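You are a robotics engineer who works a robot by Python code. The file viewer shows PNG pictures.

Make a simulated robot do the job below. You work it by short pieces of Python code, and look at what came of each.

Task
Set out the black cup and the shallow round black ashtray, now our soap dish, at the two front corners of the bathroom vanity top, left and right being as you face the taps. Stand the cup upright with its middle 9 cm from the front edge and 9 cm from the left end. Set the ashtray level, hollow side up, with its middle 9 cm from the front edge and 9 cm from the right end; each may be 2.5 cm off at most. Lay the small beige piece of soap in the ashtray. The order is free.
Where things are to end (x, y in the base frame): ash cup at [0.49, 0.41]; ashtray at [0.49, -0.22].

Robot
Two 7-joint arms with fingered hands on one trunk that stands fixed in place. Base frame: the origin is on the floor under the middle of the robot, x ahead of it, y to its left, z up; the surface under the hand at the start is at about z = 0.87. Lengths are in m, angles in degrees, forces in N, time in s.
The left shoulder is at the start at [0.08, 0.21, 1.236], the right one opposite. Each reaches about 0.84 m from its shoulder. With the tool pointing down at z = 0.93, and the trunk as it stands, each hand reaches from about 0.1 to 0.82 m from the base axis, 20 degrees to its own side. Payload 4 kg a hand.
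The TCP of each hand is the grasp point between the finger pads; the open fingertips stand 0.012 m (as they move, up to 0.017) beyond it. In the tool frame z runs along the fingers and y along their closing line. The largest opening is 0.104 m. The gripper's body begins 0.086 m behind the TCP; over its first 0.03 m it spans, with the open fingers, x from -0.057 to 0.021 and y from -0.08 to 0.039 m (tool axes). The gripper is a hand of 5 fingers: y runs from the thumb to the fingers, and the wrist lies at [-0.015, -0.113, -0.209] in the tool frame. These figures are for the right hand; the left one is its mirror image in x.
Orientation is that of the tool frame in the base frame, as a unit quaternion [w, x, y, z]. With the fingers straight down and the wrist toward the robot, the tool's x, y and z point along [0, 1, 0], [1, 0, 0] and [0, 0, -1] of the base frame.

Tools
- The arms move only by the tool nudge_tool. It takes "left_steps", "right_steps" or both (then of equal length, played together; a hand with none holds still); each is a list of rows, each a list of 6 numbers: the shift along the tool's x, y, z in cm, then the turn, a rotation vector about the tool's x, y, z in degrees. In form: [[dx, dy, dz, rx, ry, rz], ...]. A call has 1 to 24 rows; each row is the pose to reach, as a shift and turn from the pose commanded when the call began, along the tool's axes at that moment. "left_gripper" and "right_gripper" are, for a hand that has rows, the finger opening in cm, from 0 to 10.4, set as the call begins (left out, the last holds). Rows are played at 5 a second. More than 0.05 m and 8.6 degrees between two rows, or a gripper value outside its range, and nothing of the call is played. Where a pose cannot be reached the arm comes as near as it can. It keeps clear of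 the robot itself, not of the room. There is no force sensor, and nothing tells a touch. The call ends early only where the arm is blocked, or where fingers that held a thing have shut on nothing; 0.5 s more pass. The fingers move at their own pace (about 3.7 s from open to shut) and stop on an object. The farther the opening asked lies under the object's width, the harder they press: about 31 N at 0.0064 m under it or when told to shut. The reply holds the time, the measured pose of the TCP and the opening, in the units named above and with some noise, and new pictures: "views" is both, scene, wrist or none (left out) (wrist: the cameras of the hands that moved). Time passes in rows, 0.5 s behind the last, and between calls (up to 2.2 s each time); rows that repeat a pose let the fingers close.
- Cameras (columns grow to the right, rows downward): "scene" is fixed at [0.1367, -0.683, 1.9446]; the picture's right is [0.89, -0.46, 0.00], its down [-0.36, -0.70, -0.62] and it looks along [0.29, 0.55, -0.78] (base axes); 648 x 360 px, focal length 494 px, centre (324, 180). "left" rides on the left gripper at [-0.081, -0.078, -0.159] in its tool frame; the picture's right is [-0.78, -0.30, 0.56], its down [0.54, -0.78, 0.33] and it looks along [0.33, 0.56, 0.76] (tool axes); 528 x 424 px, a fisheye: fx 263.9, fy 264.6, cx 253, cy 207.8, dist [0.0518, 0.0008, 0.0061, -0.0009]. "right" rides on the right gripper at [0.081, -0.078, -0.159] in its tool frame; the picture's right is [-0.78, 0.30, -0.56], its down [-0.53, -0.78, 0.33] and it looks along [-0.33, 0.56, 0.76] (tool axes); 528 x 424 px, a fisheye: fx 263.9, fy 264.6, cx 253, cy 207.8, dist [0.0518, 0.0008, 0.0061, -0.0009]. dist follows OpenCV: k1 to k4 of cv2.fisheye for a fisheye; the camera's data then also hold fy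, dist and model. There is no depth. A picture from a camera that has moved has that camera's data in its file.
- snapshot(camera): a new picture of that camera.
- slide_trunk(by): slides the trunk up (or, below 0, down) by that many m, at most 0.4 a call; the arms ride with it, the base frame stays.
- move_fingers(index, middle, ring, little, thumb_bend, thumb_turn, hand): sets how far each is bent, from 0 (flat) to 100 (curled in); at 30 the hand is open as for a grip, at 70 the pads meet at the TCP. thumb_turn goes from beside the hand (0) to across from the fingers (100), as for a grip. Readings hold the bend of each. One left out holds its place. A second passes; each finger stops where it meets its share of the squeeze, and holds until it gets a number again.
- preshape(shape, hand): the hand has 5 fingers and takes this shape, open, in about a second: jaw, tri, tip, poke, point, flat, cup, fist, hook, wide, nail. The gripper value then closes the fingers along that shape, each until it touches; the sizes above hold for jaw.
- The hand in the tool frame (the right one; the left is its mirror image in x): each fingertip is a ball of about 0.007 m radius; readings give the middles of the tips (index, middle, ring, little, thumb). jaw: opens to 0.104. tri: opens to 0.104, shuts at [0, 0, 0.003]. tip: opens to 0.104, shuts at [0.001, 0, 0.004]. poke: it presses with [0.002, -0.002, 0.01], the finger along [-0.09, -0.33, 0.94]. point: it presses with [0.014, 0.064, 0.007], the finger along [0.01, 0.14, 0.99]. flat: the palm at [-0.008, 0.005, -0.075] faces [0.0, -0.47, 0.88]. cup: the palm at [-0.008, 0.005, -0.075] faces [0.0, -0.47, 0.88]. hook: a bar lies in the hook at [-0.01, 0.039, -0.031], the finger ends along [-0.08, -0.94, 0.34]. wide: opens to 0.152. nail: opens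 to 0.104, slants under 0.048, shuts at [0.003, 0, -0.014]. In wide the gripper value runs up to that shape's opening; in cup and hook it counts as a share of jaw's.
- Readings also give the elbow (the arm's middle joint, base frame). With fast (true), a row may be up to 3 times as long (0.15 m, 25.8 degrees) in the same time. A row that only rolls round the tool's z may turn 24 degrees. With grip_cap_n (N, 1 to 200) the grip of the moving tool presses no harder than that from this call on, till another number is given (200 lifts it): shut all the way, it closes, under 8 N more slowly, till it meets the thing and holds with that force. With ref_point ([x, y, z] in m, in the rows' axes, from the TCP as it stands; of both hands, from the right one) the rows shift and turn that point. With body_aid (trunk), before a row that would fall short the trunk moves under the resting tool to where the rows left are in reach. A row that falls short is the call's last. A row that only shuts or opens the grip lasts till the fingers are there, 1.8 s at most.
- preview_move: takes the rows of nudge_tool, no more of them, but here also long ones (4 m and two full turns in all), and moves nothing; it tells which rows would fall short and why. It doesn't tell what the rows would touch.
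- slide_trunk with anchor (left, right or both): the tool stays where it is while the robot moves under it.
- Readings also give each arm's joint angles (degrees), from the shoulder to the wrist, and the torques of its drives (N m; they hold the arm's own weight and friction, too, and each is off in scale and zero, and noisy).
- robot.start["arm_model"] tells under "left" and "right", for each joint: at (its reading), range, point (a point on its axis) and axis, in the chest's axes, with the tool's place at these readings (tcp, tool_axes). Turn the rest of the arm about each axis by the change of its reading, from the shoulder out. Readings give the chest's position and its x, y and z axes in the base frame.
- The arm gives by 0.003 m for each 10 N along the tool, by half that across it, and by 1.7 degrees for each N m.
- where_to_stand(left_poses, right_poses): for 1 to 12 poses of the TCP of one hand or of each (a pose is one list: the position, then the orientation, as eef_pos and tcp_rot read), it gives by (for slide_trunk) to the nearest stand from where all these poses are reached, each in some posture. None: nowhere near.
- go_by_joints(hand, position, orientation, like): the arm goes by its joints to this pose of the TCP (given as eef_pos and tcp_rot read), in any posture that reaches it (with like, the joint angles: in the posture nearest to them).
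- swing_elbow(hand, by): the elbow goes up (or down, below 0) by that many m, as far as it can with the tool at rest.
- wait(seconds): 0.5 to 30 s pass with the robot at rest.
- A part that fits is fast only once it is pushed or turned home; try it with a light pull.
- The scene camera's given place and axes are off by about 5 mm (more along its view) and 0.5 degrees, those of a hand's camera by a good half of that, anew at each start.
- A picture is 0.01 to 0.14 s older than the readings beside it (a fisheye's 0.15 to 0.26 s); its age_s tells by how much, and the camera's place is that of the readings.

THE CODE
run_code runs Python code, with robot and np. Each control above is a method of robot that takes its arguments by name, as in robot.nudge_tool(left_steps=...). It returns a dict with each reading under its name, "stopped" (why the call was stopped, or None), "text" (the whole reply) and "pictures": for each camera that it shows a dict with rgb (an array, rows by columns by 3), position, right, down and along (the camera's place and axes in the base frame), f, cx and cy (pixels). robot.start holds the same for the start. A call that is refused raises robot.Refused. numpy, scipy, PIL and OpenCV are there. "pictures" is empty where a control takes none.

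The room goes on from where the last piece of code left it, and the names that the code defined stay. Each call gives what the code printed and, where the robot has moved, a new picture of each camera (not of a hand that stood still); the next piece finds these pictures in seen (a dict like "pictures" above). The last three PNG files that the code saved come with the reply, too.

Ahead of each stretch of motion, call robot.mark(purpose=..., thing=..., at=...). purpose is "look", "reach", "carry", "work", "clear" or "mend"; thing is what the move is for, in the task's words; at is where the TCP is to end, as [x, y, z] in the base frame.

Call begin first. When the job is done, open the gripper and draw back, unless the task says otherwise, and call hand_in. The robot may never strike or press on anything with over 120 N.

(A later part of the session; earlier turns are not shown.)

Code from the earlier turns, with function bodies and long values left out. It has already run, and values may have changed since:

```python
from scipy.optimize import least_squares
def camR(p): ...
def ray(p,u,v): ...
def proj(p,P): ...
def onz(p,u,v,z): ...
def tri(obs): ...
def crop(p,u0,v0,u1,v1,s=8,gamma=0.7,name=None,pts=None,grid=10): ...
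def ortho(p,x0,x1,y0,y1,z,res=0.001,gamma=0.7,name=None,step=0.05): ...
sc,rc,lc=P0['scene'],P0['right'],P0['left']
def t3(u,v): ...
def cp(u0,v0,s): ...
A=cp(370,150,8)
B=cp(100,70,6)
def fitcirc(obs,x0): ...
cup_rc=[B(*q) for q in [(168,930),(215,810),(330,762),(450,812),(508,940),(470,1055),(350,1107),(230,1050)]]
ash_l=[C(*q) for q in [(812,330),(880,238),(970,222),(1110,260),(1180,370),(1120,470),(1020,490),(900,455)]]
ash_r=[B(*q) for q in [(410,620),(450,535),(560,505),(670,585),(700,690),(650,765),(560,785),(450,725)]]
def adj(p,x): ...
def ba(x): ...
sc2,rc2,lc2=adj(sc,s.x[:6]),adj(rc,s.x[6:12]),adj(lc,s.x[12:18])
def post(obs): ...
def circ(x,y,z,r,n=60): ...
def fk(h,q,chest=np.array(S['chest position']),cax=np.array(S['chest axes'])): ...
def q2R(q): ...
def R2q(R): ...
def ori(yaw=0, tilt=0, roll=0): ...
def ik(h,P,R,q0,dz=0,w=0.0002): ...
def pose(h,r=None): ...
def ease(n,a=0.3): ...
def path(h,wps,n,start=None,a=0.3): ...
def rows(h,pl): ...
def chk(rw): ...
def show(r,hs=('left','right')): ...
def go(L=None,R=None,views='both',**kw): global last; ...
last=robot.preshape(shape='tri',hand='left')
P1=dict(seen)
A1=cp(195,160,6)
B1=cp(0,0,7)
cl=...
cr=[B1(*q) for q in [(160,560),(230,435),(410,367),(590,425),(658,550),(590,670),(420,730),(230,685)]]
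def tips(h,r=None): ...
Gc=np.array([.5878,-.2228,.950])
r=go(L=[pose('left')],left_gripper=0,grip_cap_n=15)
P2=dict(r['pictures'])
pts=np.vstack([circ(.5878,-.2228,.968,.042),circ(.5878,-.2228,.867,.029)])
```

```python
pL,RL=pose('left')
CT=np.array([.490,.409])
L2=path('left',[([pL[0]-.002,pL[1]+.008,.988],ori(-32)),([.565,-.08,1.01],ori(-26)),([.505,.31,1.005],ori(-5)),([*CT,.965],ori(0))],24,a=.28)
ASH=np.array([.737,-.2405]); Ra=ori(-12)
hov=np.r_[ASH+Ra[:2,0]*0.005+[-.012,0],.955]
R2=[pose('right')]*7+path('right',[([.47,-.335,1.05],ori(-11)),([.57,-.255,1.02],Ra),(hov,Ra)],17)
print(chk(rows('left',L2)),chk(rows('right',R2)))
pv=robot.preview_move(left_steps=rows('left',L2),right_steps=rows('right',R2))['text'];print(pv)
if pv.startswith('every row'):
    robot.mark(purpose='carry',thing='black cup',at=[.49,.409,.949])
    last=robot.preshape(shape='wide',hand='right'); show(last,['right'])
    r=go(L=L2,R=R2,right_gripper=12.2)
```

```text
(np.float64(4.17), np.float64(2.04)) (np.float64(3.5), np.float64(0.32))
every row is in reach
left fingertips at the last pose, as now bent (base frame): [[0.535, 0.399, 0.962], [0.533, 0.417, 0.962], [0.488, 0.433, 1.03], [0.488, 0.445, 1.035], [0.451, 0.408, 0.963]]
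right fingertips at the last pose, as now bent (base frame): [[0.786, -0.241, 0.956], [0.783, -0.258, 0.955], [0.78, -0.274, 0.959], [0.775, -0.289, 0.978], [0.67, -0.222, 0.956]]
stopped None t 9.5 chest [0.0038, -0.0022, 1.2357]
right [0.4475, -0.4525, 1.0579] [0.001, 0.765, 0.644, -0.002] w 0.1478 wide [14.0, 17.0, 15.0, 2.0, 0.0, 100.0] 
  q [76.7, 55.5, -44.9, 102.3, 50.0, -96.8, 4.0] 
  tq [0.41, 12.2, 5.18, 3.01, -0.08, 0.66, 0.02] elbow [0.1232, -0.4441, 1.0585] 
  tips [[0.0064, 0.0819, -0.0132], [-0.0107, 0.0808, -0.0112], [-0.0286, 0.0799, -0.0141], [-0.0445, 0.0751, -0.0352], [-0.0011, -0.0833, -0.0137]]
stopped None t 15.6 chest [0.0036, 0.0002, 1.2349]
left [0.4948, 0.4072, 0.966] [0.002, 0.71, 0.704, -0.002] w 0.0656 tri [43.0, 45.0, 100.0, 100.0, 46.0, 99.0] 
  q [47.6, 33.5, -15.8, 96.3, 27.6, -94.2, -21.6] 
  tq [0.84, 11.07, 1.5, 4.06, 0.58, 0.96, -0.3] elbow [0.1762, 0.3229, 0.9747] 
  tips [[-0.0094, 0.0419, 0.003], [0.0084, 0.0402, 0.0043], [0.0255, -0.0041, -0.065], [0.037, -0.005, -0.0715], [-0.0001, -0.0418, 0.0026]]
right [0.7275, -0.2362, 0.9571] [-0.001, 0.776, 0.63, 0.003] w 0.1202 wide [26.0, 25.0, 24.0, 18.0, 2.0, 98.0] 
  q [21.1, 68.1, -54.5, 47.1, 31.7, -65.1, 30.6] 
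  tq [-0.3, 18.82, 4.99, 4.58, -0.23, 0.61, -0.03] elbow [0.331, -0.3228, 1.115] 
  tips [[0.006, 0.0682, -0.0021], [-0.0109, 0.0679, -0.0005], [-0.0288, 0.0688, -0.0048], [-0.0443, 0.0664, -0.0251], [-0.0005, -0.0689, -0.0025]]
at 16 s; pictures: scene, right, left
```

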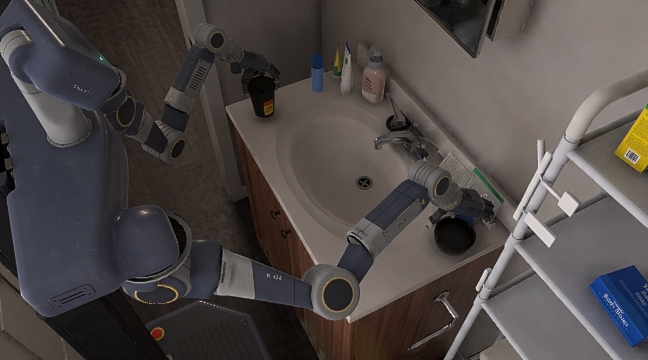

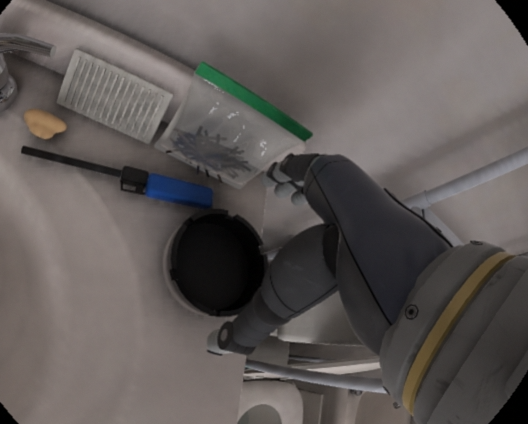

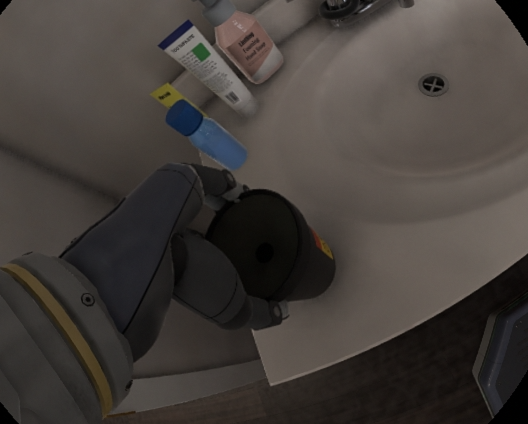

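```python
P3=dict(seen); r3=last
pL,RL=pose('left')
# cup base from the picture at the grasp
A2=cp(185,150,6)
Q=np.array([onz(P2['left'],*A2(*q),.868) for q in [(890,660),(897,720),(880,795),(840,850),(780,885)]])
s=least_squares(lambda x:np.hypot(Q[:,0]-x[0],Q[:,1]-x[1])-.030,[.59,-.22]);print('base at grasp',s.x)
rim=[A2(*q) for q in [(120,510),(200,365),(400,238),(520,245),(620,320),(680,500),(655,700),(590,815),(500,895)]]
for z in (.968,.972,.976):
    Q=np.array([onz(P2['left'],*q,z) for q in rim]); s=least_squares(lambda x:np.hypot(Q[:,0]-x[0],Q[:,1]-x[1])-x[2],[.59,-.22,.04]); print(z,s.x)
print('corner',onz(P3['left'],271,385.5,.868))
ortho(P3['left'],.35,.7,.1,.55,.868,res=.0006,name='a.png')
pts=np.vstack([circ(.737,-.2405,.901,.0505),circ(.737,-.2405,.868,.048)])
crop(P3['right'],140,130,330,370,s=5,name='b.png',pts=pts,gamma=.55)
crop(P3['right'],0,20,150,200,s=7,name='c.png',gamma=.7)
```

```text
base at grasp [ 0.5852 -0.2218]
0.968 [ 0.5888 -0.2231  0.0411]
0.972 [ 0.5857 -0.2237  0.0399]
0.976 [ 0.5826 -0.2244  0.0388]
corner [0.4012 0.4934 0.868 ]
at 16 s; pictures: a.png, b.png, c.png
```

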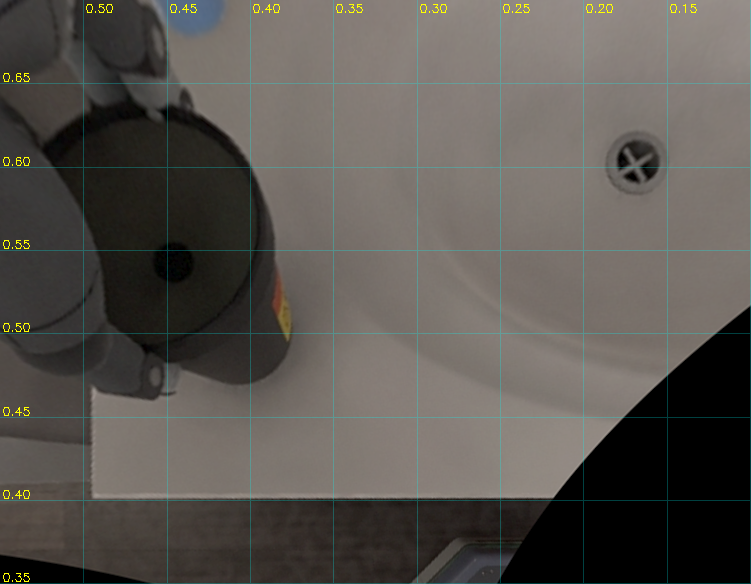

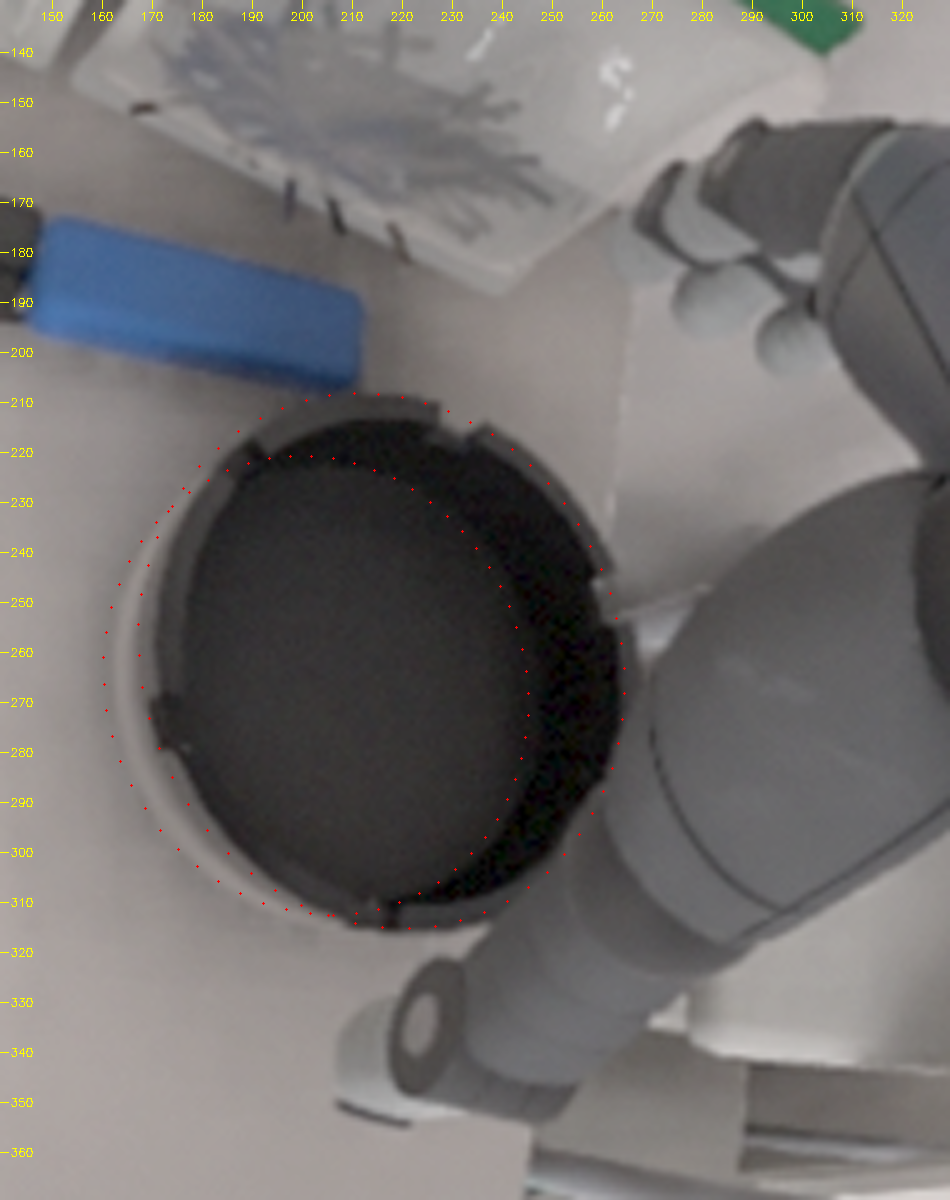

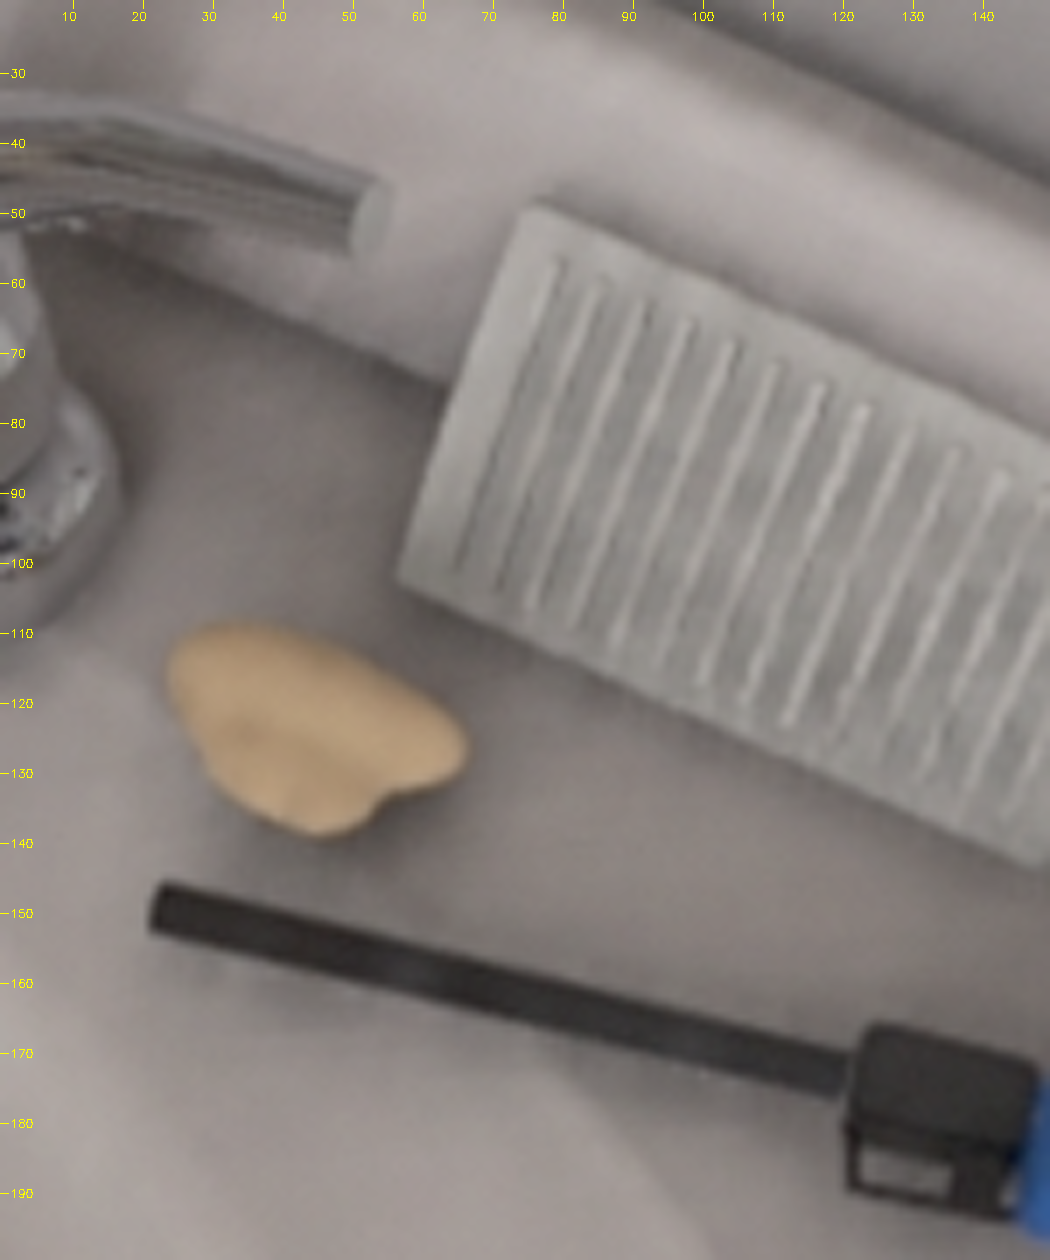

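```python
B3=cp(140,130,5)
ar=[B3(*q) for q in [(152,660),(180,530),(280,420),(380,393),(500,428),(590,530),(637,660),(470,925),(390,932),(270,885),(190,800)]]
print(fitcirc([(P3['right'],ar),(lc,ash_l)],[.7,-.25,.9,.05]))
print(fitcirc([(P3['right'],ar),(lc,ash_l),(rc,ash_r)],[.7,-.25,.9,.05]))
r=go(L=path('left',[([.491,.410,.9475],RL)],4),views='wrist')
crop(r['pictures']['left'],185,150,355,340,s=6,name='a.png',gamma=.55)
crop(P3['left'],185,150,355,340,s=6,name='b.png',gamma=.55)
```

```text
(array([ 0.7397, -0.2456,  0.8944,  0.0519]), np.float64(0.0027555820073650386))
(array([ 0.7375, -0.2413,  0.8998,  0.0507]), np.float64(0.0035315080196083176))
stopped None t 16.8 chest [0.0032, -0.0007, 1.2357]
left [0.4901, 0.4109, 0.9499] [0.002, 0.711, 0.704, 0.0] w 0.0657 tri [43.0, 45.0, 100.0, 100.0, 46.0, 99.0] 
  q [48.4, 31.1, -15.7, 95.8, 27.4, -91.9, -23.7] 
  tq [1.4, 9.92, 1.4, 2.54, 0.1, 0.8, -0.38] elbow [0.1673, 0.3162, 0.9681] 
  tips [[-0.0094, 0.0419, 0.003], [0.0084, 0.0402, 0.0043], [0.0255, -0.0041, -0.065], [0.037, -0.005, -0.0715], [-0.0001, -0.0418, 0.0026]]
at 17 s; pictures: scene, left, a.png, b.png
```

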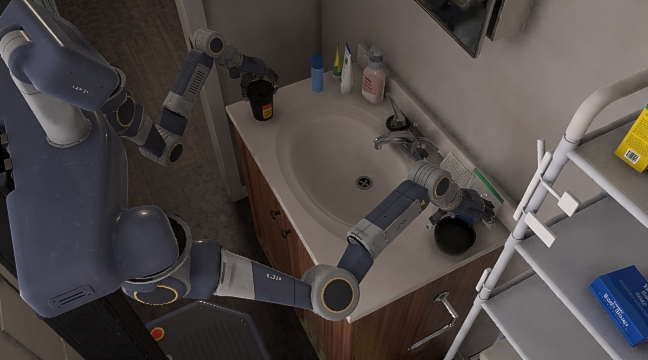

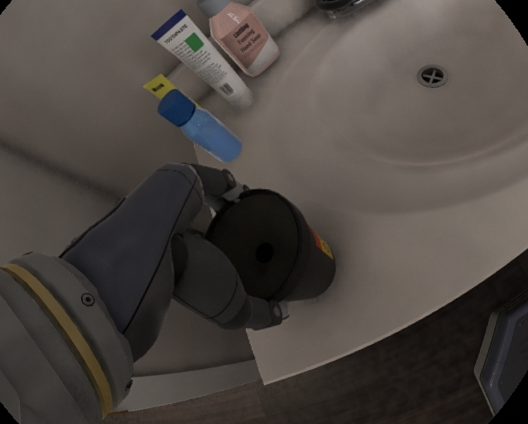

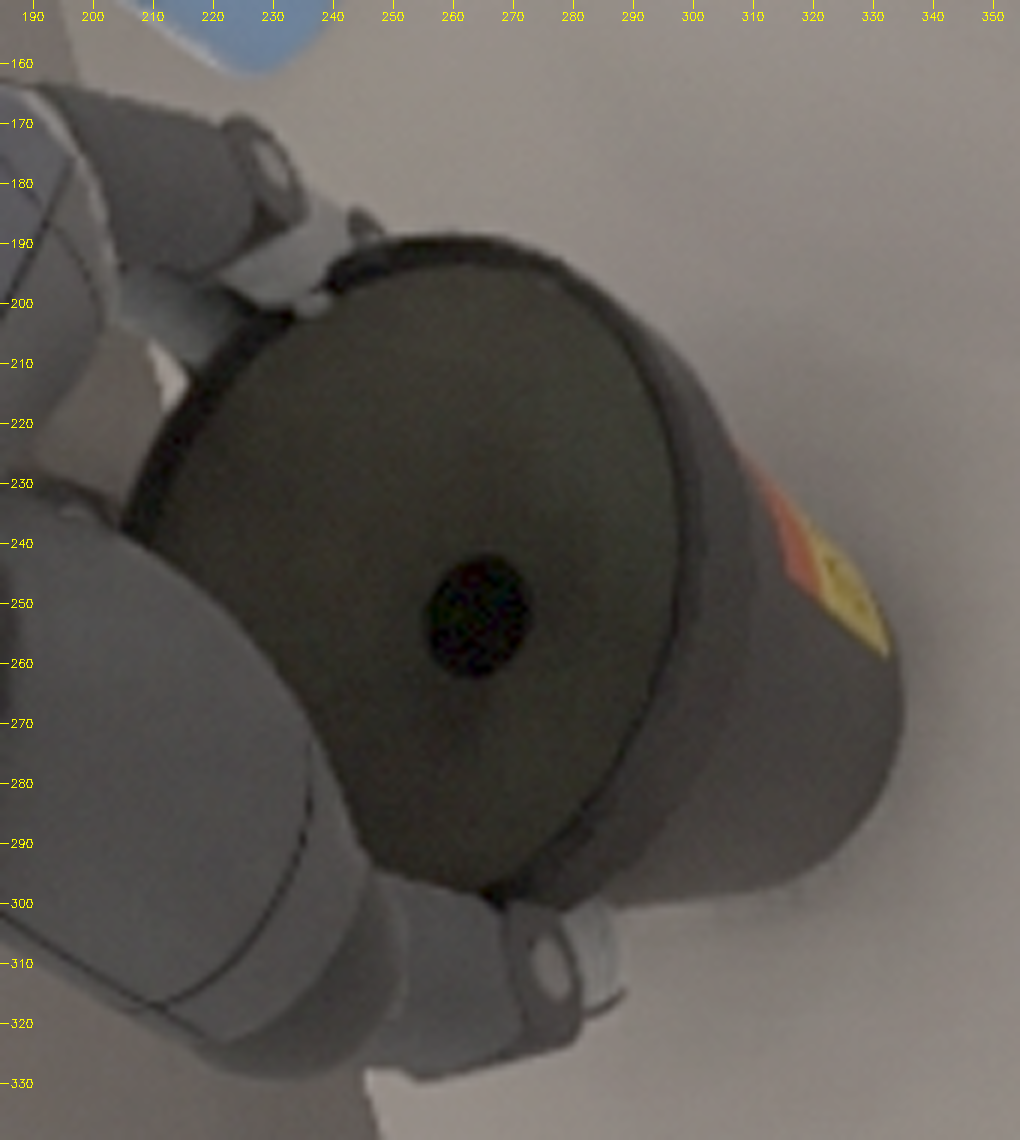

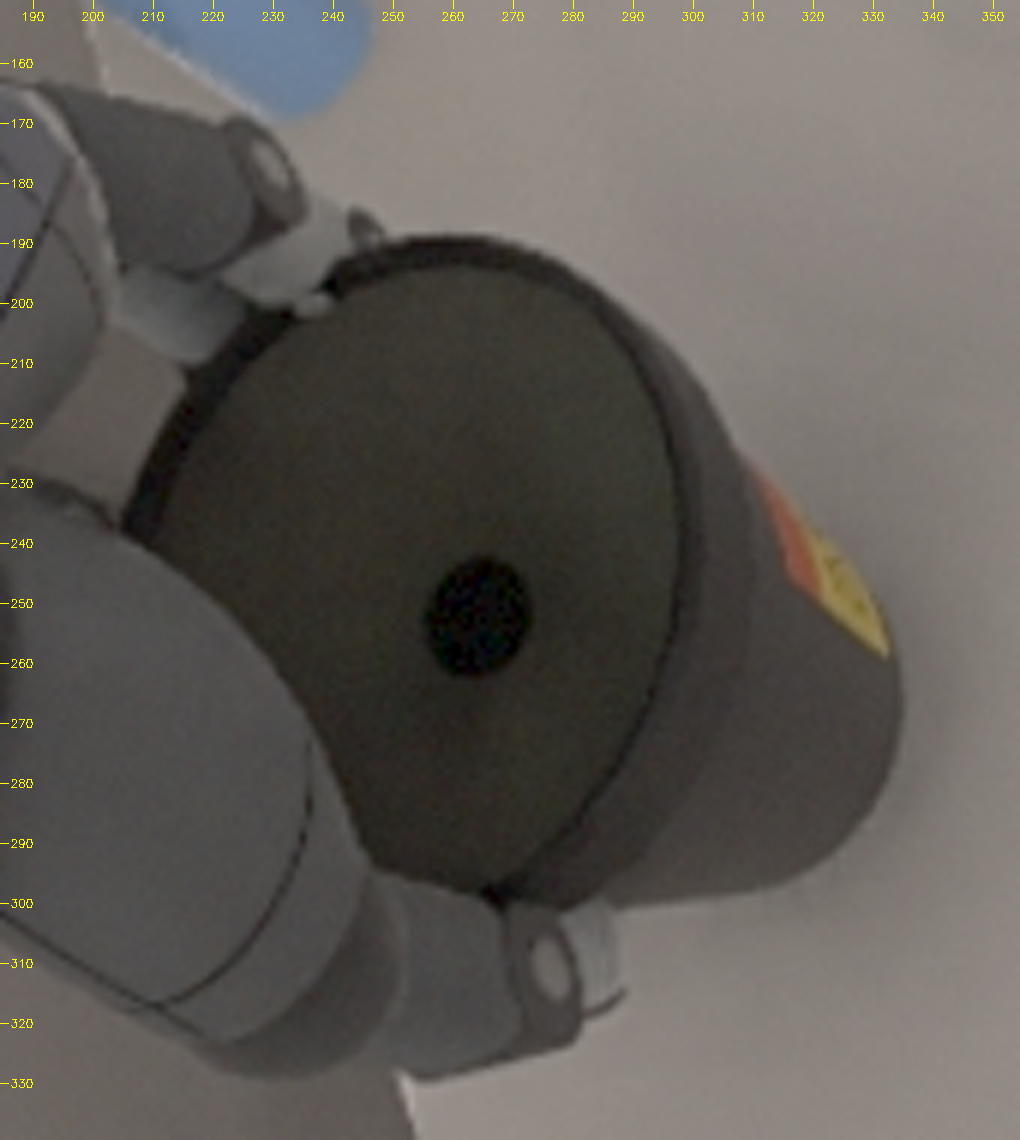

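```python
robot.mark(purpose='clear',thing='black cup',at=[.55,.28,1.12])
r=go(L=[pose('left')],left_gripper=10.4,views=None)
pL,RL=pose('left')
L3=path('left',[(pL+[0,0,.05],RL),([.55,.28,1.12],ori(0))],11)
R3=path('right',[([.7375,-.238,.915],Ra),([.738,-.238,.885],Ra)],11)
print(chk(rows('left',L3)))
robot.mark(purpose='reach',thing='black ashtray',at=[.738,-.238,.885])
r=go(L=L3,R=R3)
P4=dict(r['pictures'])
crop(P4['right'],160,120,350,370,s=5,name='b.png',gamma=.55)
crop(P4['scene'],400,170,520,270,s=9,name='a.png',gamma=.55)
```

```text
stopped None t 18.5 chest [0.0028, 0.0007, 1.2366]
left [0.4907, 0.4104, 0.9469] [0.002, 0.71, 0.704, -0.002] w 0.102 tri [30.0, 30.0, 96.0, 97.0, 32.0, 97.0] 
  q [48.4, 31.0, -15.7, 95.7, 27.4, -91.9, -23.7] 
  tq [1.25, 11.03, 1.32, 3.82, 0.52, 0.85, -0.26] elbow [0.1673, 0.3162, 0.9681] 
  tips [[-0.0096, 0.0586, 0.0031], [0.0088, 0.0589, 0.0037], [0.0247, -0.0077, -0.0556], [0.0376, -0.0087, -0.0638], [-0.0001, -0.0597, 0.0007]]
(np.float64(3.25), np.float64(0.12))
stopped None t 21.2 chest [0.0032, 0.0006, 1.2366]
left [0.5507, 0.2805, 1.1209] [0.0, 0.707, 0.707, 0.0] w 0.1019 tri [30.0, 30.0, 95.0, 96.0, 32.0, 97.0] 
  q [27.8, 59.2, -18.9, 95.4, 25.6, -112.1, 6.0] 
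  tq [1.27, 13.17, 2.28, 1.84, 0.17, 1.05, -0.34] elbow [0.2946, 0.3334, 1.064] 
  tips [[-0.0096, 0.0586, 0.0031], [0.0088, 0.0589, 0.0037], [0.0253, -0.006, -0.0563], [0.036, -0.0081, -0.0616], [-0.0001, -0.0597, 0.0007]]
right [0.7387, -0.2363, 0.8863] [0.001, 0.78, 0.626, 0.001] w 0.1202 wide [26.0, 25.0, 24.0, 18.0, 2.0, 98.0] 
  q [16.9, 64.3, -54.3, 36.1, 29.5, -54.2, 30.2] 
  tq [0.28, 18.88, 3.9, 5.0, -0.24, 0.6, -0.03] elbow [0.3299, -0.3012, 1.0936] 
  tips [[0.006, 0.0682, -0.0021], [-0.0109, 0.0679, -0.0005], [-0.0288, 0.0688, -0.0048], [-0.0443, 0.0664, -0.0251], [-0.0005, -0.0689, -0.0025]]
at 21 s; pictures: scene, right, left, b.png, a.png
```

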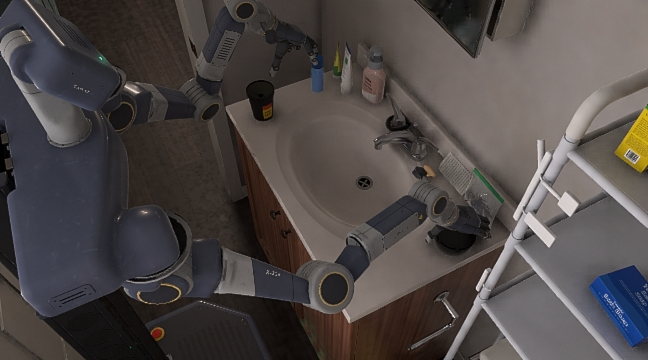

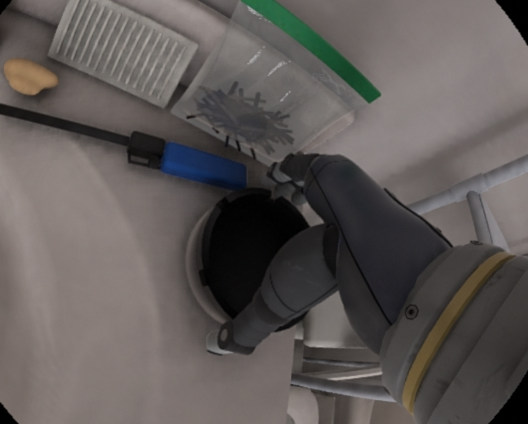

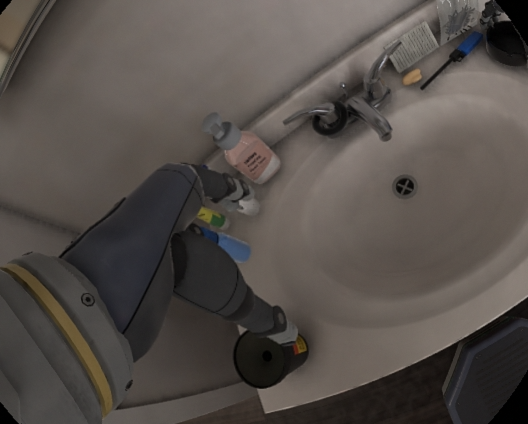

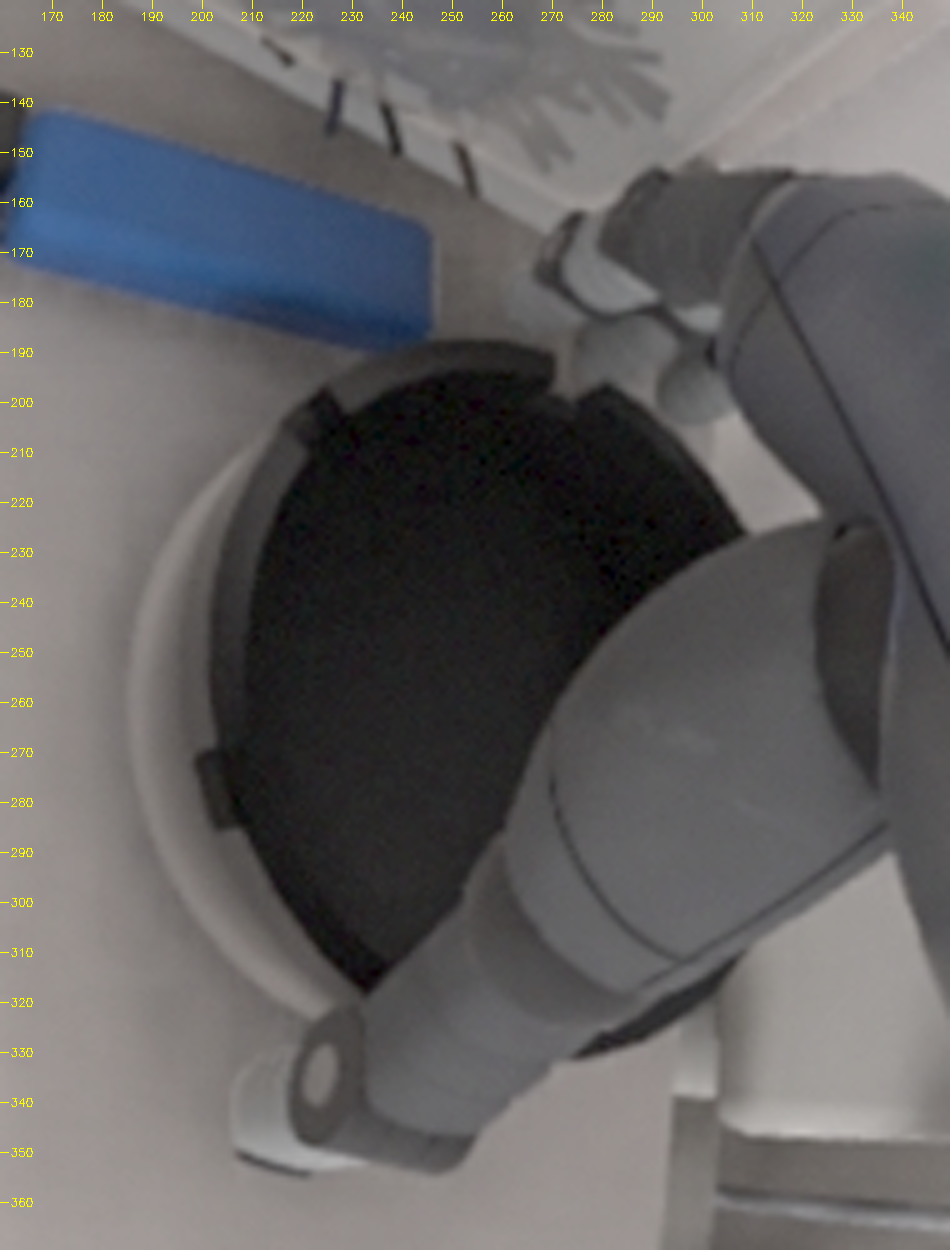

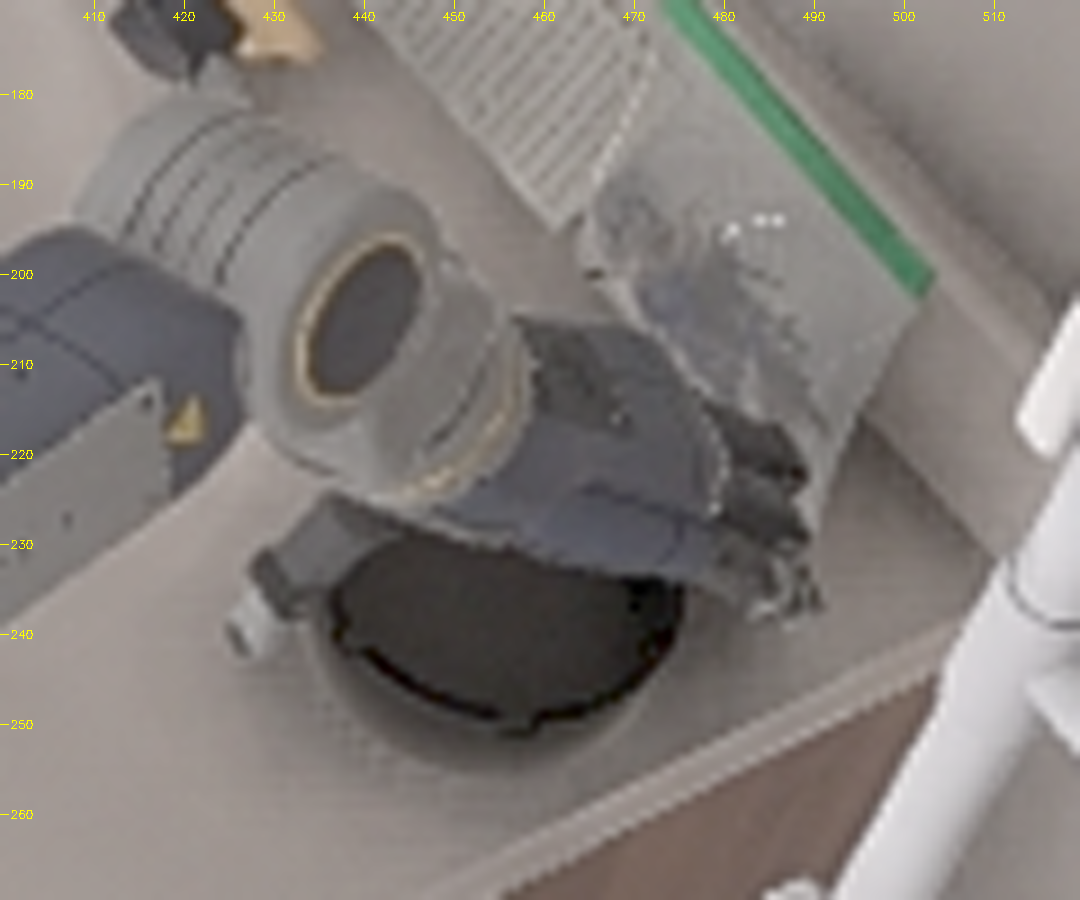

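```python
pR,RR=pose('right')
r=go(R=[(pR+[-.0005,-.0005,-.0015],RR)]+[(pR+[-.001,-.001,-.003],RR)]*4,right_gripper=8.2,grip_cap_n=18,views='wrist')
P5=dict(r['pictures']); r5=r
crop(P5['right'],160,120,350,370,s=5,name='b.png',gamma=.55,pts=circ(.737,-.2425,.900,.0505))
```

```text
stopped None t 22.6 chest [0.0027, 0.0007, 1.2367]
right [0.7377, -0.2363, 0.8849] [-0.002, 0.78, 0.626, 0.001] w 0.0988 wide [34.0, 36.0, 38.0, 40.0, 35.0, 98.0] 
  q [17.0, 64.2, -54.2, 35.9, 29.7, -54.1, 29.9] 
  tq [0.38, 17.67, 3.33, 4.36, -0.26, 0.51, -0.01] elbow [0.3299, -0.3012, 1.0936] 
  tips [[0.0059, 0.0538, 0.0037], [-0.0118, 0.0509, 0.0039], [-0.0283, 0.0488, -0.0003], [-0.0434, 0.0479, -0.015], [0.0002, -0.0569, 0.0016]]
at 23 s; pictures: scene, right, b.png
```

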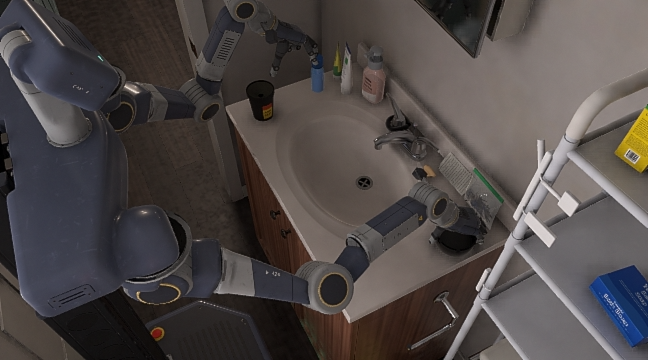

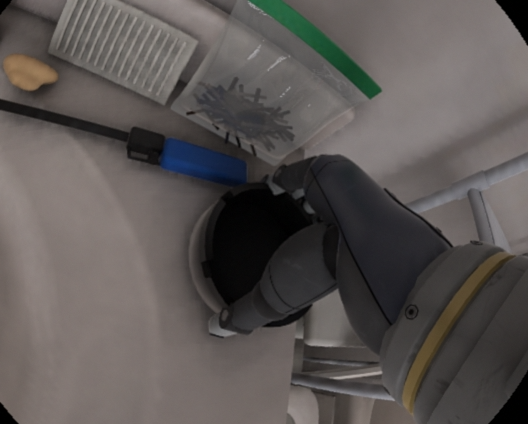

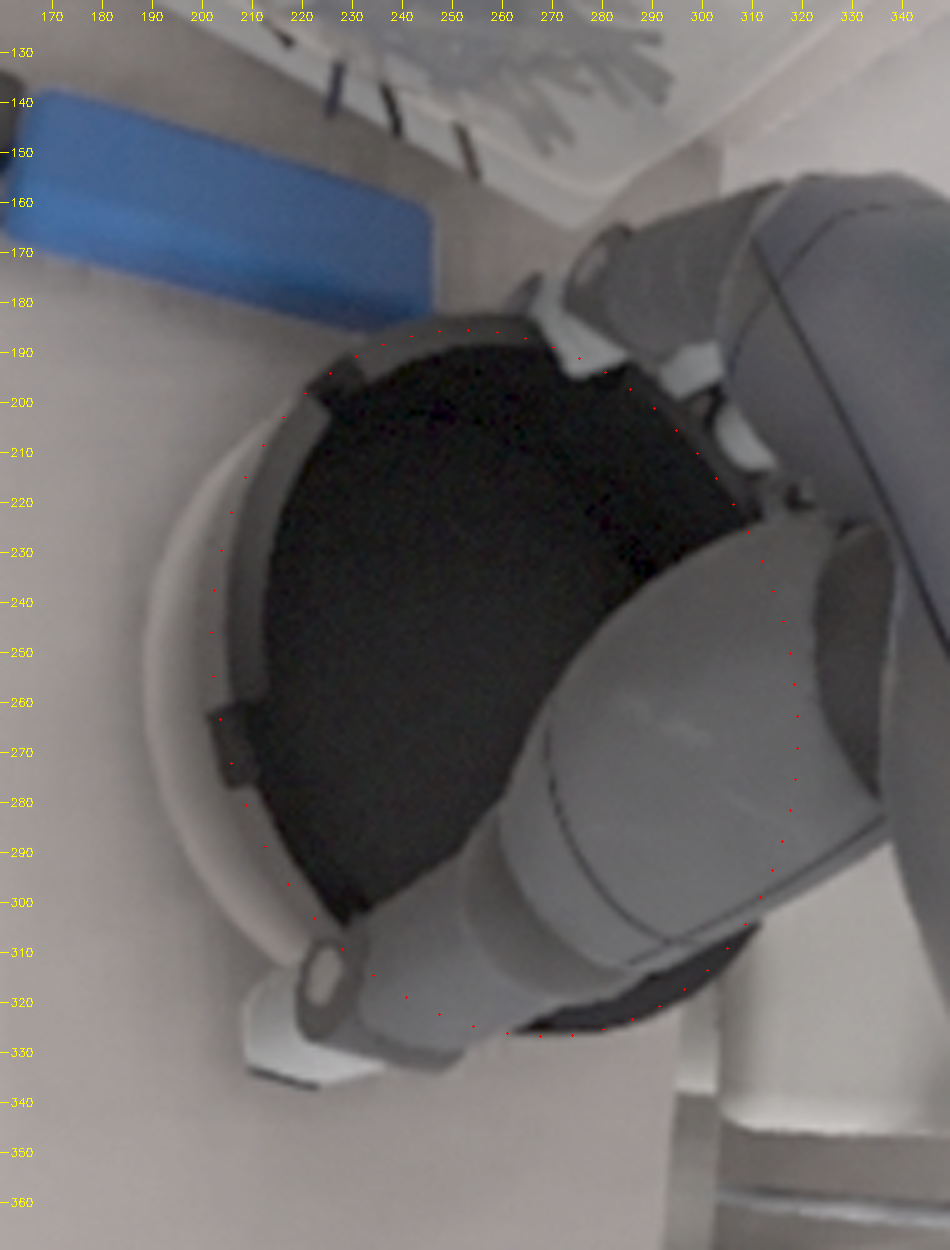

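```python
pR,RR=pose('right')
R4=path('right',[(pR+[-.008,0,.022],RR),([.62,-.222,.93],RR),([.503,-.209,.912],RR),([.490,-.208,.894],RR)],14)
print(chk(rows('right',R4)))
robot.mark(purpose='carry',thing='black ashtray',at=[.49,-.208,.884])
r=go(R=R4)
P6=dict(r['pictures']); r6=r
pR,RR=pose('right')
crop(P6['right'],160,120,350,370,s=5,name='b.png',gamma=.55,pts=circ(pR[0]+.001,pR[1]-.008,pR[2]+.0151,.0505))
ortho(P6['right'],.35,.7,-.36,.05,.868,res=.0006,name='a.png')
```

```text
(np.float64(2.93), np.float64(0.0))
stopped None t 25.9 chest [0.0033, 0.0001, 1.235]
right [0.4915, -0.2086, 0.8916] [0.0, 0.779, 0.627, 0.002] w 0.0987 wide [34.0, 36.0, 38.0, 41.0, 34.0, 98.0] 
  q [57.8, 31.3, -77.3, 107.5, 8.4, -83.1, 40.0] 
  tq [0.57, 7.3, 4.07, 5.73, -0.4, 0.57, -0.03] elbow [0.1461, -0.3484, 0.9772] 
  tips [[0.0052, 0.0547, 0.0034], [-0.0108, 0.0497, 0.0037], [-0.0282, 0.0488, 0.0002], [-0.0434, 0.0479, -0.015], [0.0001, -0.0573, 0.0025]]
at 26 s; pictures: scene, right, b.png, a.png
```

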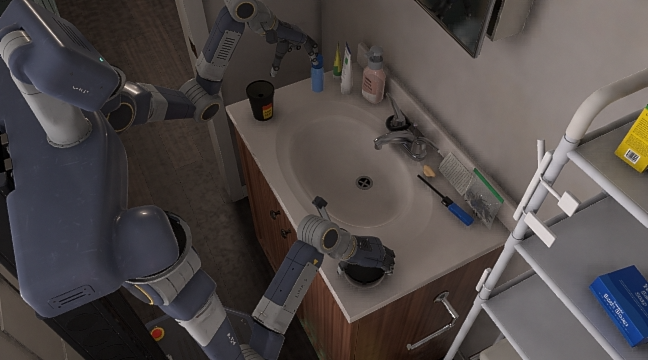

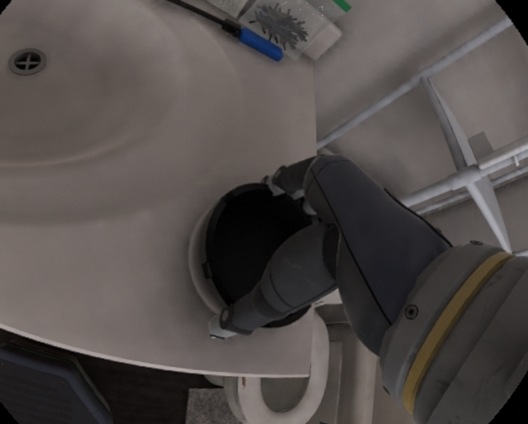

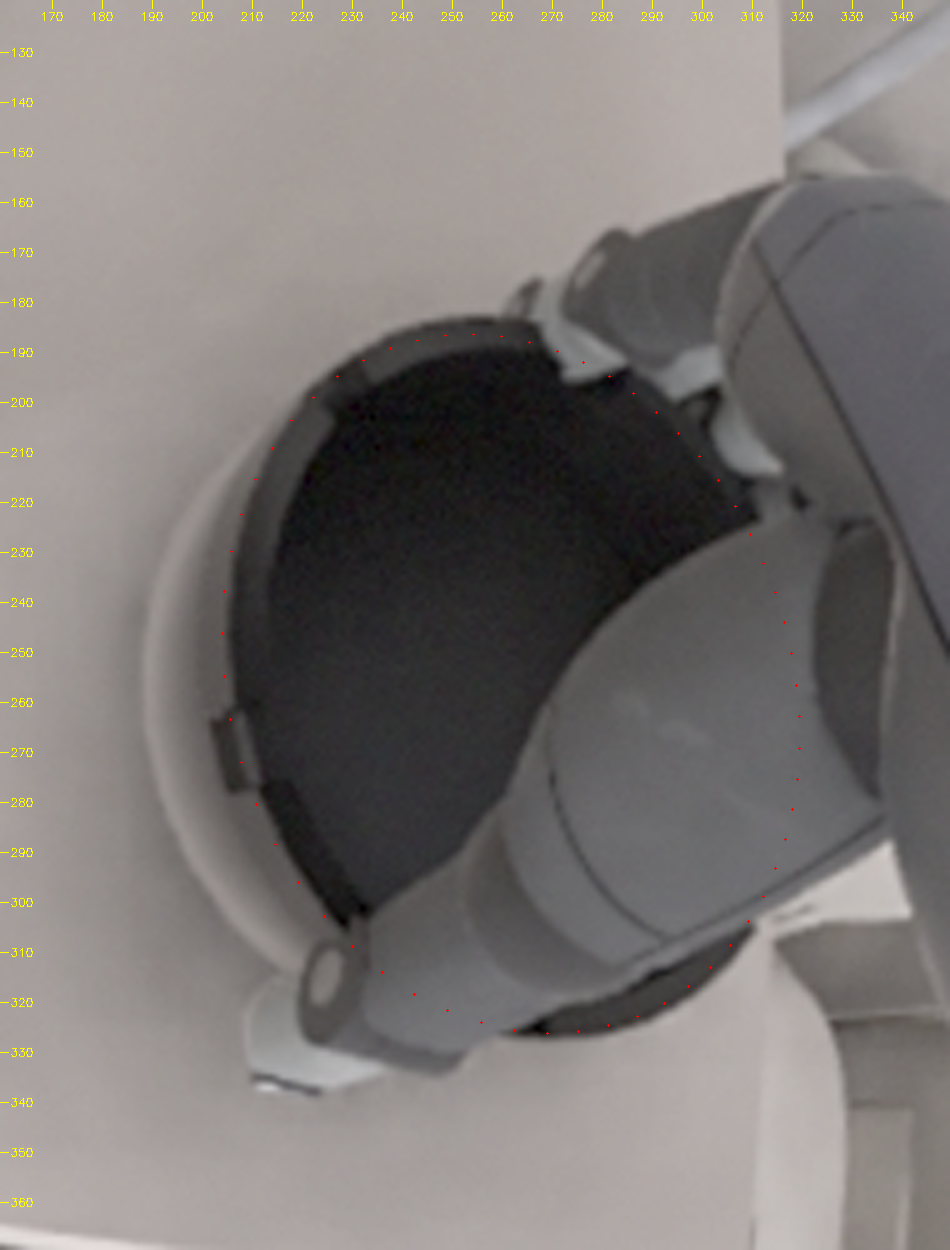

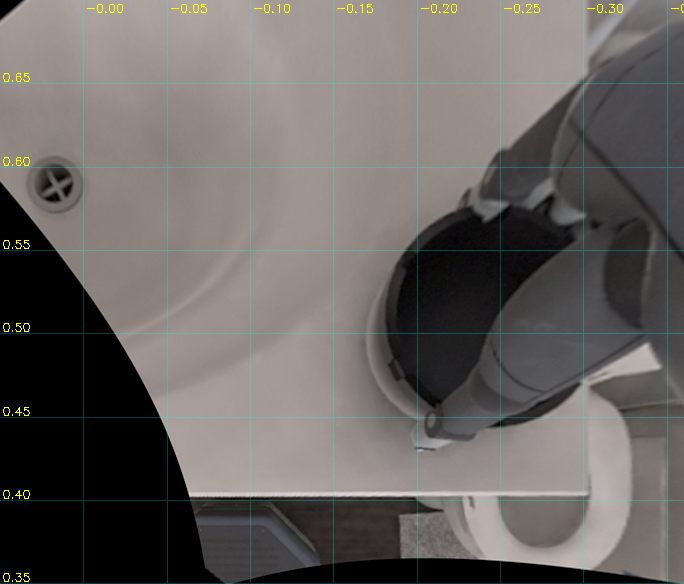

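```python
pR,RR=pose('right')
r=go(R=path('right',[(pR+[-.001,0,-.009],RR)],3),views=None)
robot.mark(purpose='clear',thing='black ashtray',at=[.50,-.205,.95])
r=go(R=[pose('right')],right_gripper=12.0,views='both')
P7=dict(r['pictures'])
crop(P4['right'],0,20,110,150,s=8,name='a.png',gamma=.8)
crop(P4['left'],370,20,470,110,s=10,name='b.png',gamma=.8)
crop(P7['scene'],400,135,460,195,s=14,name='c.png',gamma=.8)
```

```text
stopped None t 26.9 chest [0.0031, 0.0002, 1.2351]
right [0.4886, -0.2097, 0.8848] [0.0, 0.779, 0.627, 0.001] w 0.0988 wide [34.0, 37.0, 38.0, 41.0, 34.0, 98.0] 
  q [59.2, 29.9, -78.5, 107.1, 7.5, -81.8, 39.3] 
  tq [0.27, 6.7, 3.39, 4.19, -0.17, 0.22, -0.04] elbow [0.1381, -0.3464, 0.9706] 
  tips [[0.0052, 0.0547, 0.0034], [-0.0108, 0.0497, 0.0037], [-0.0282, 0.0488, 0.0002], [-0.0434, 0.0479, -0.015], [0.0001, -0.0573, 0.0025]]
stopped None t 28.4 chest [0.0032, 0.0001, 1.235]
right [0.4887, -0.2096, 0.8824] [0.0, 0.779, 0.627, 0.001] w 0.1186 wide [26.0, 26.0, 25.0, 20.0, 5.0, 97.0] 
  q [59.4, 29.7, -78.7, 107.0, 7.3, -81.7, 39.3] 
  tq [0.27, 7.63, 4.0, 5.85, -0.45, 0.48, 0.01] elbow [0.1366, -0.3457, 0.9723] 
  tips [[0.0058, 0.0675, -0.002], [-0.0108, 0.0665, 0.0], [-0.0277, 0.0669, -0.0041], [-0.043, 0.0651, -0.025], [0.001, -0.0671, -0.0028]]
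at 28 s; pictures: scene, right, a.png, b.png, c.png
```

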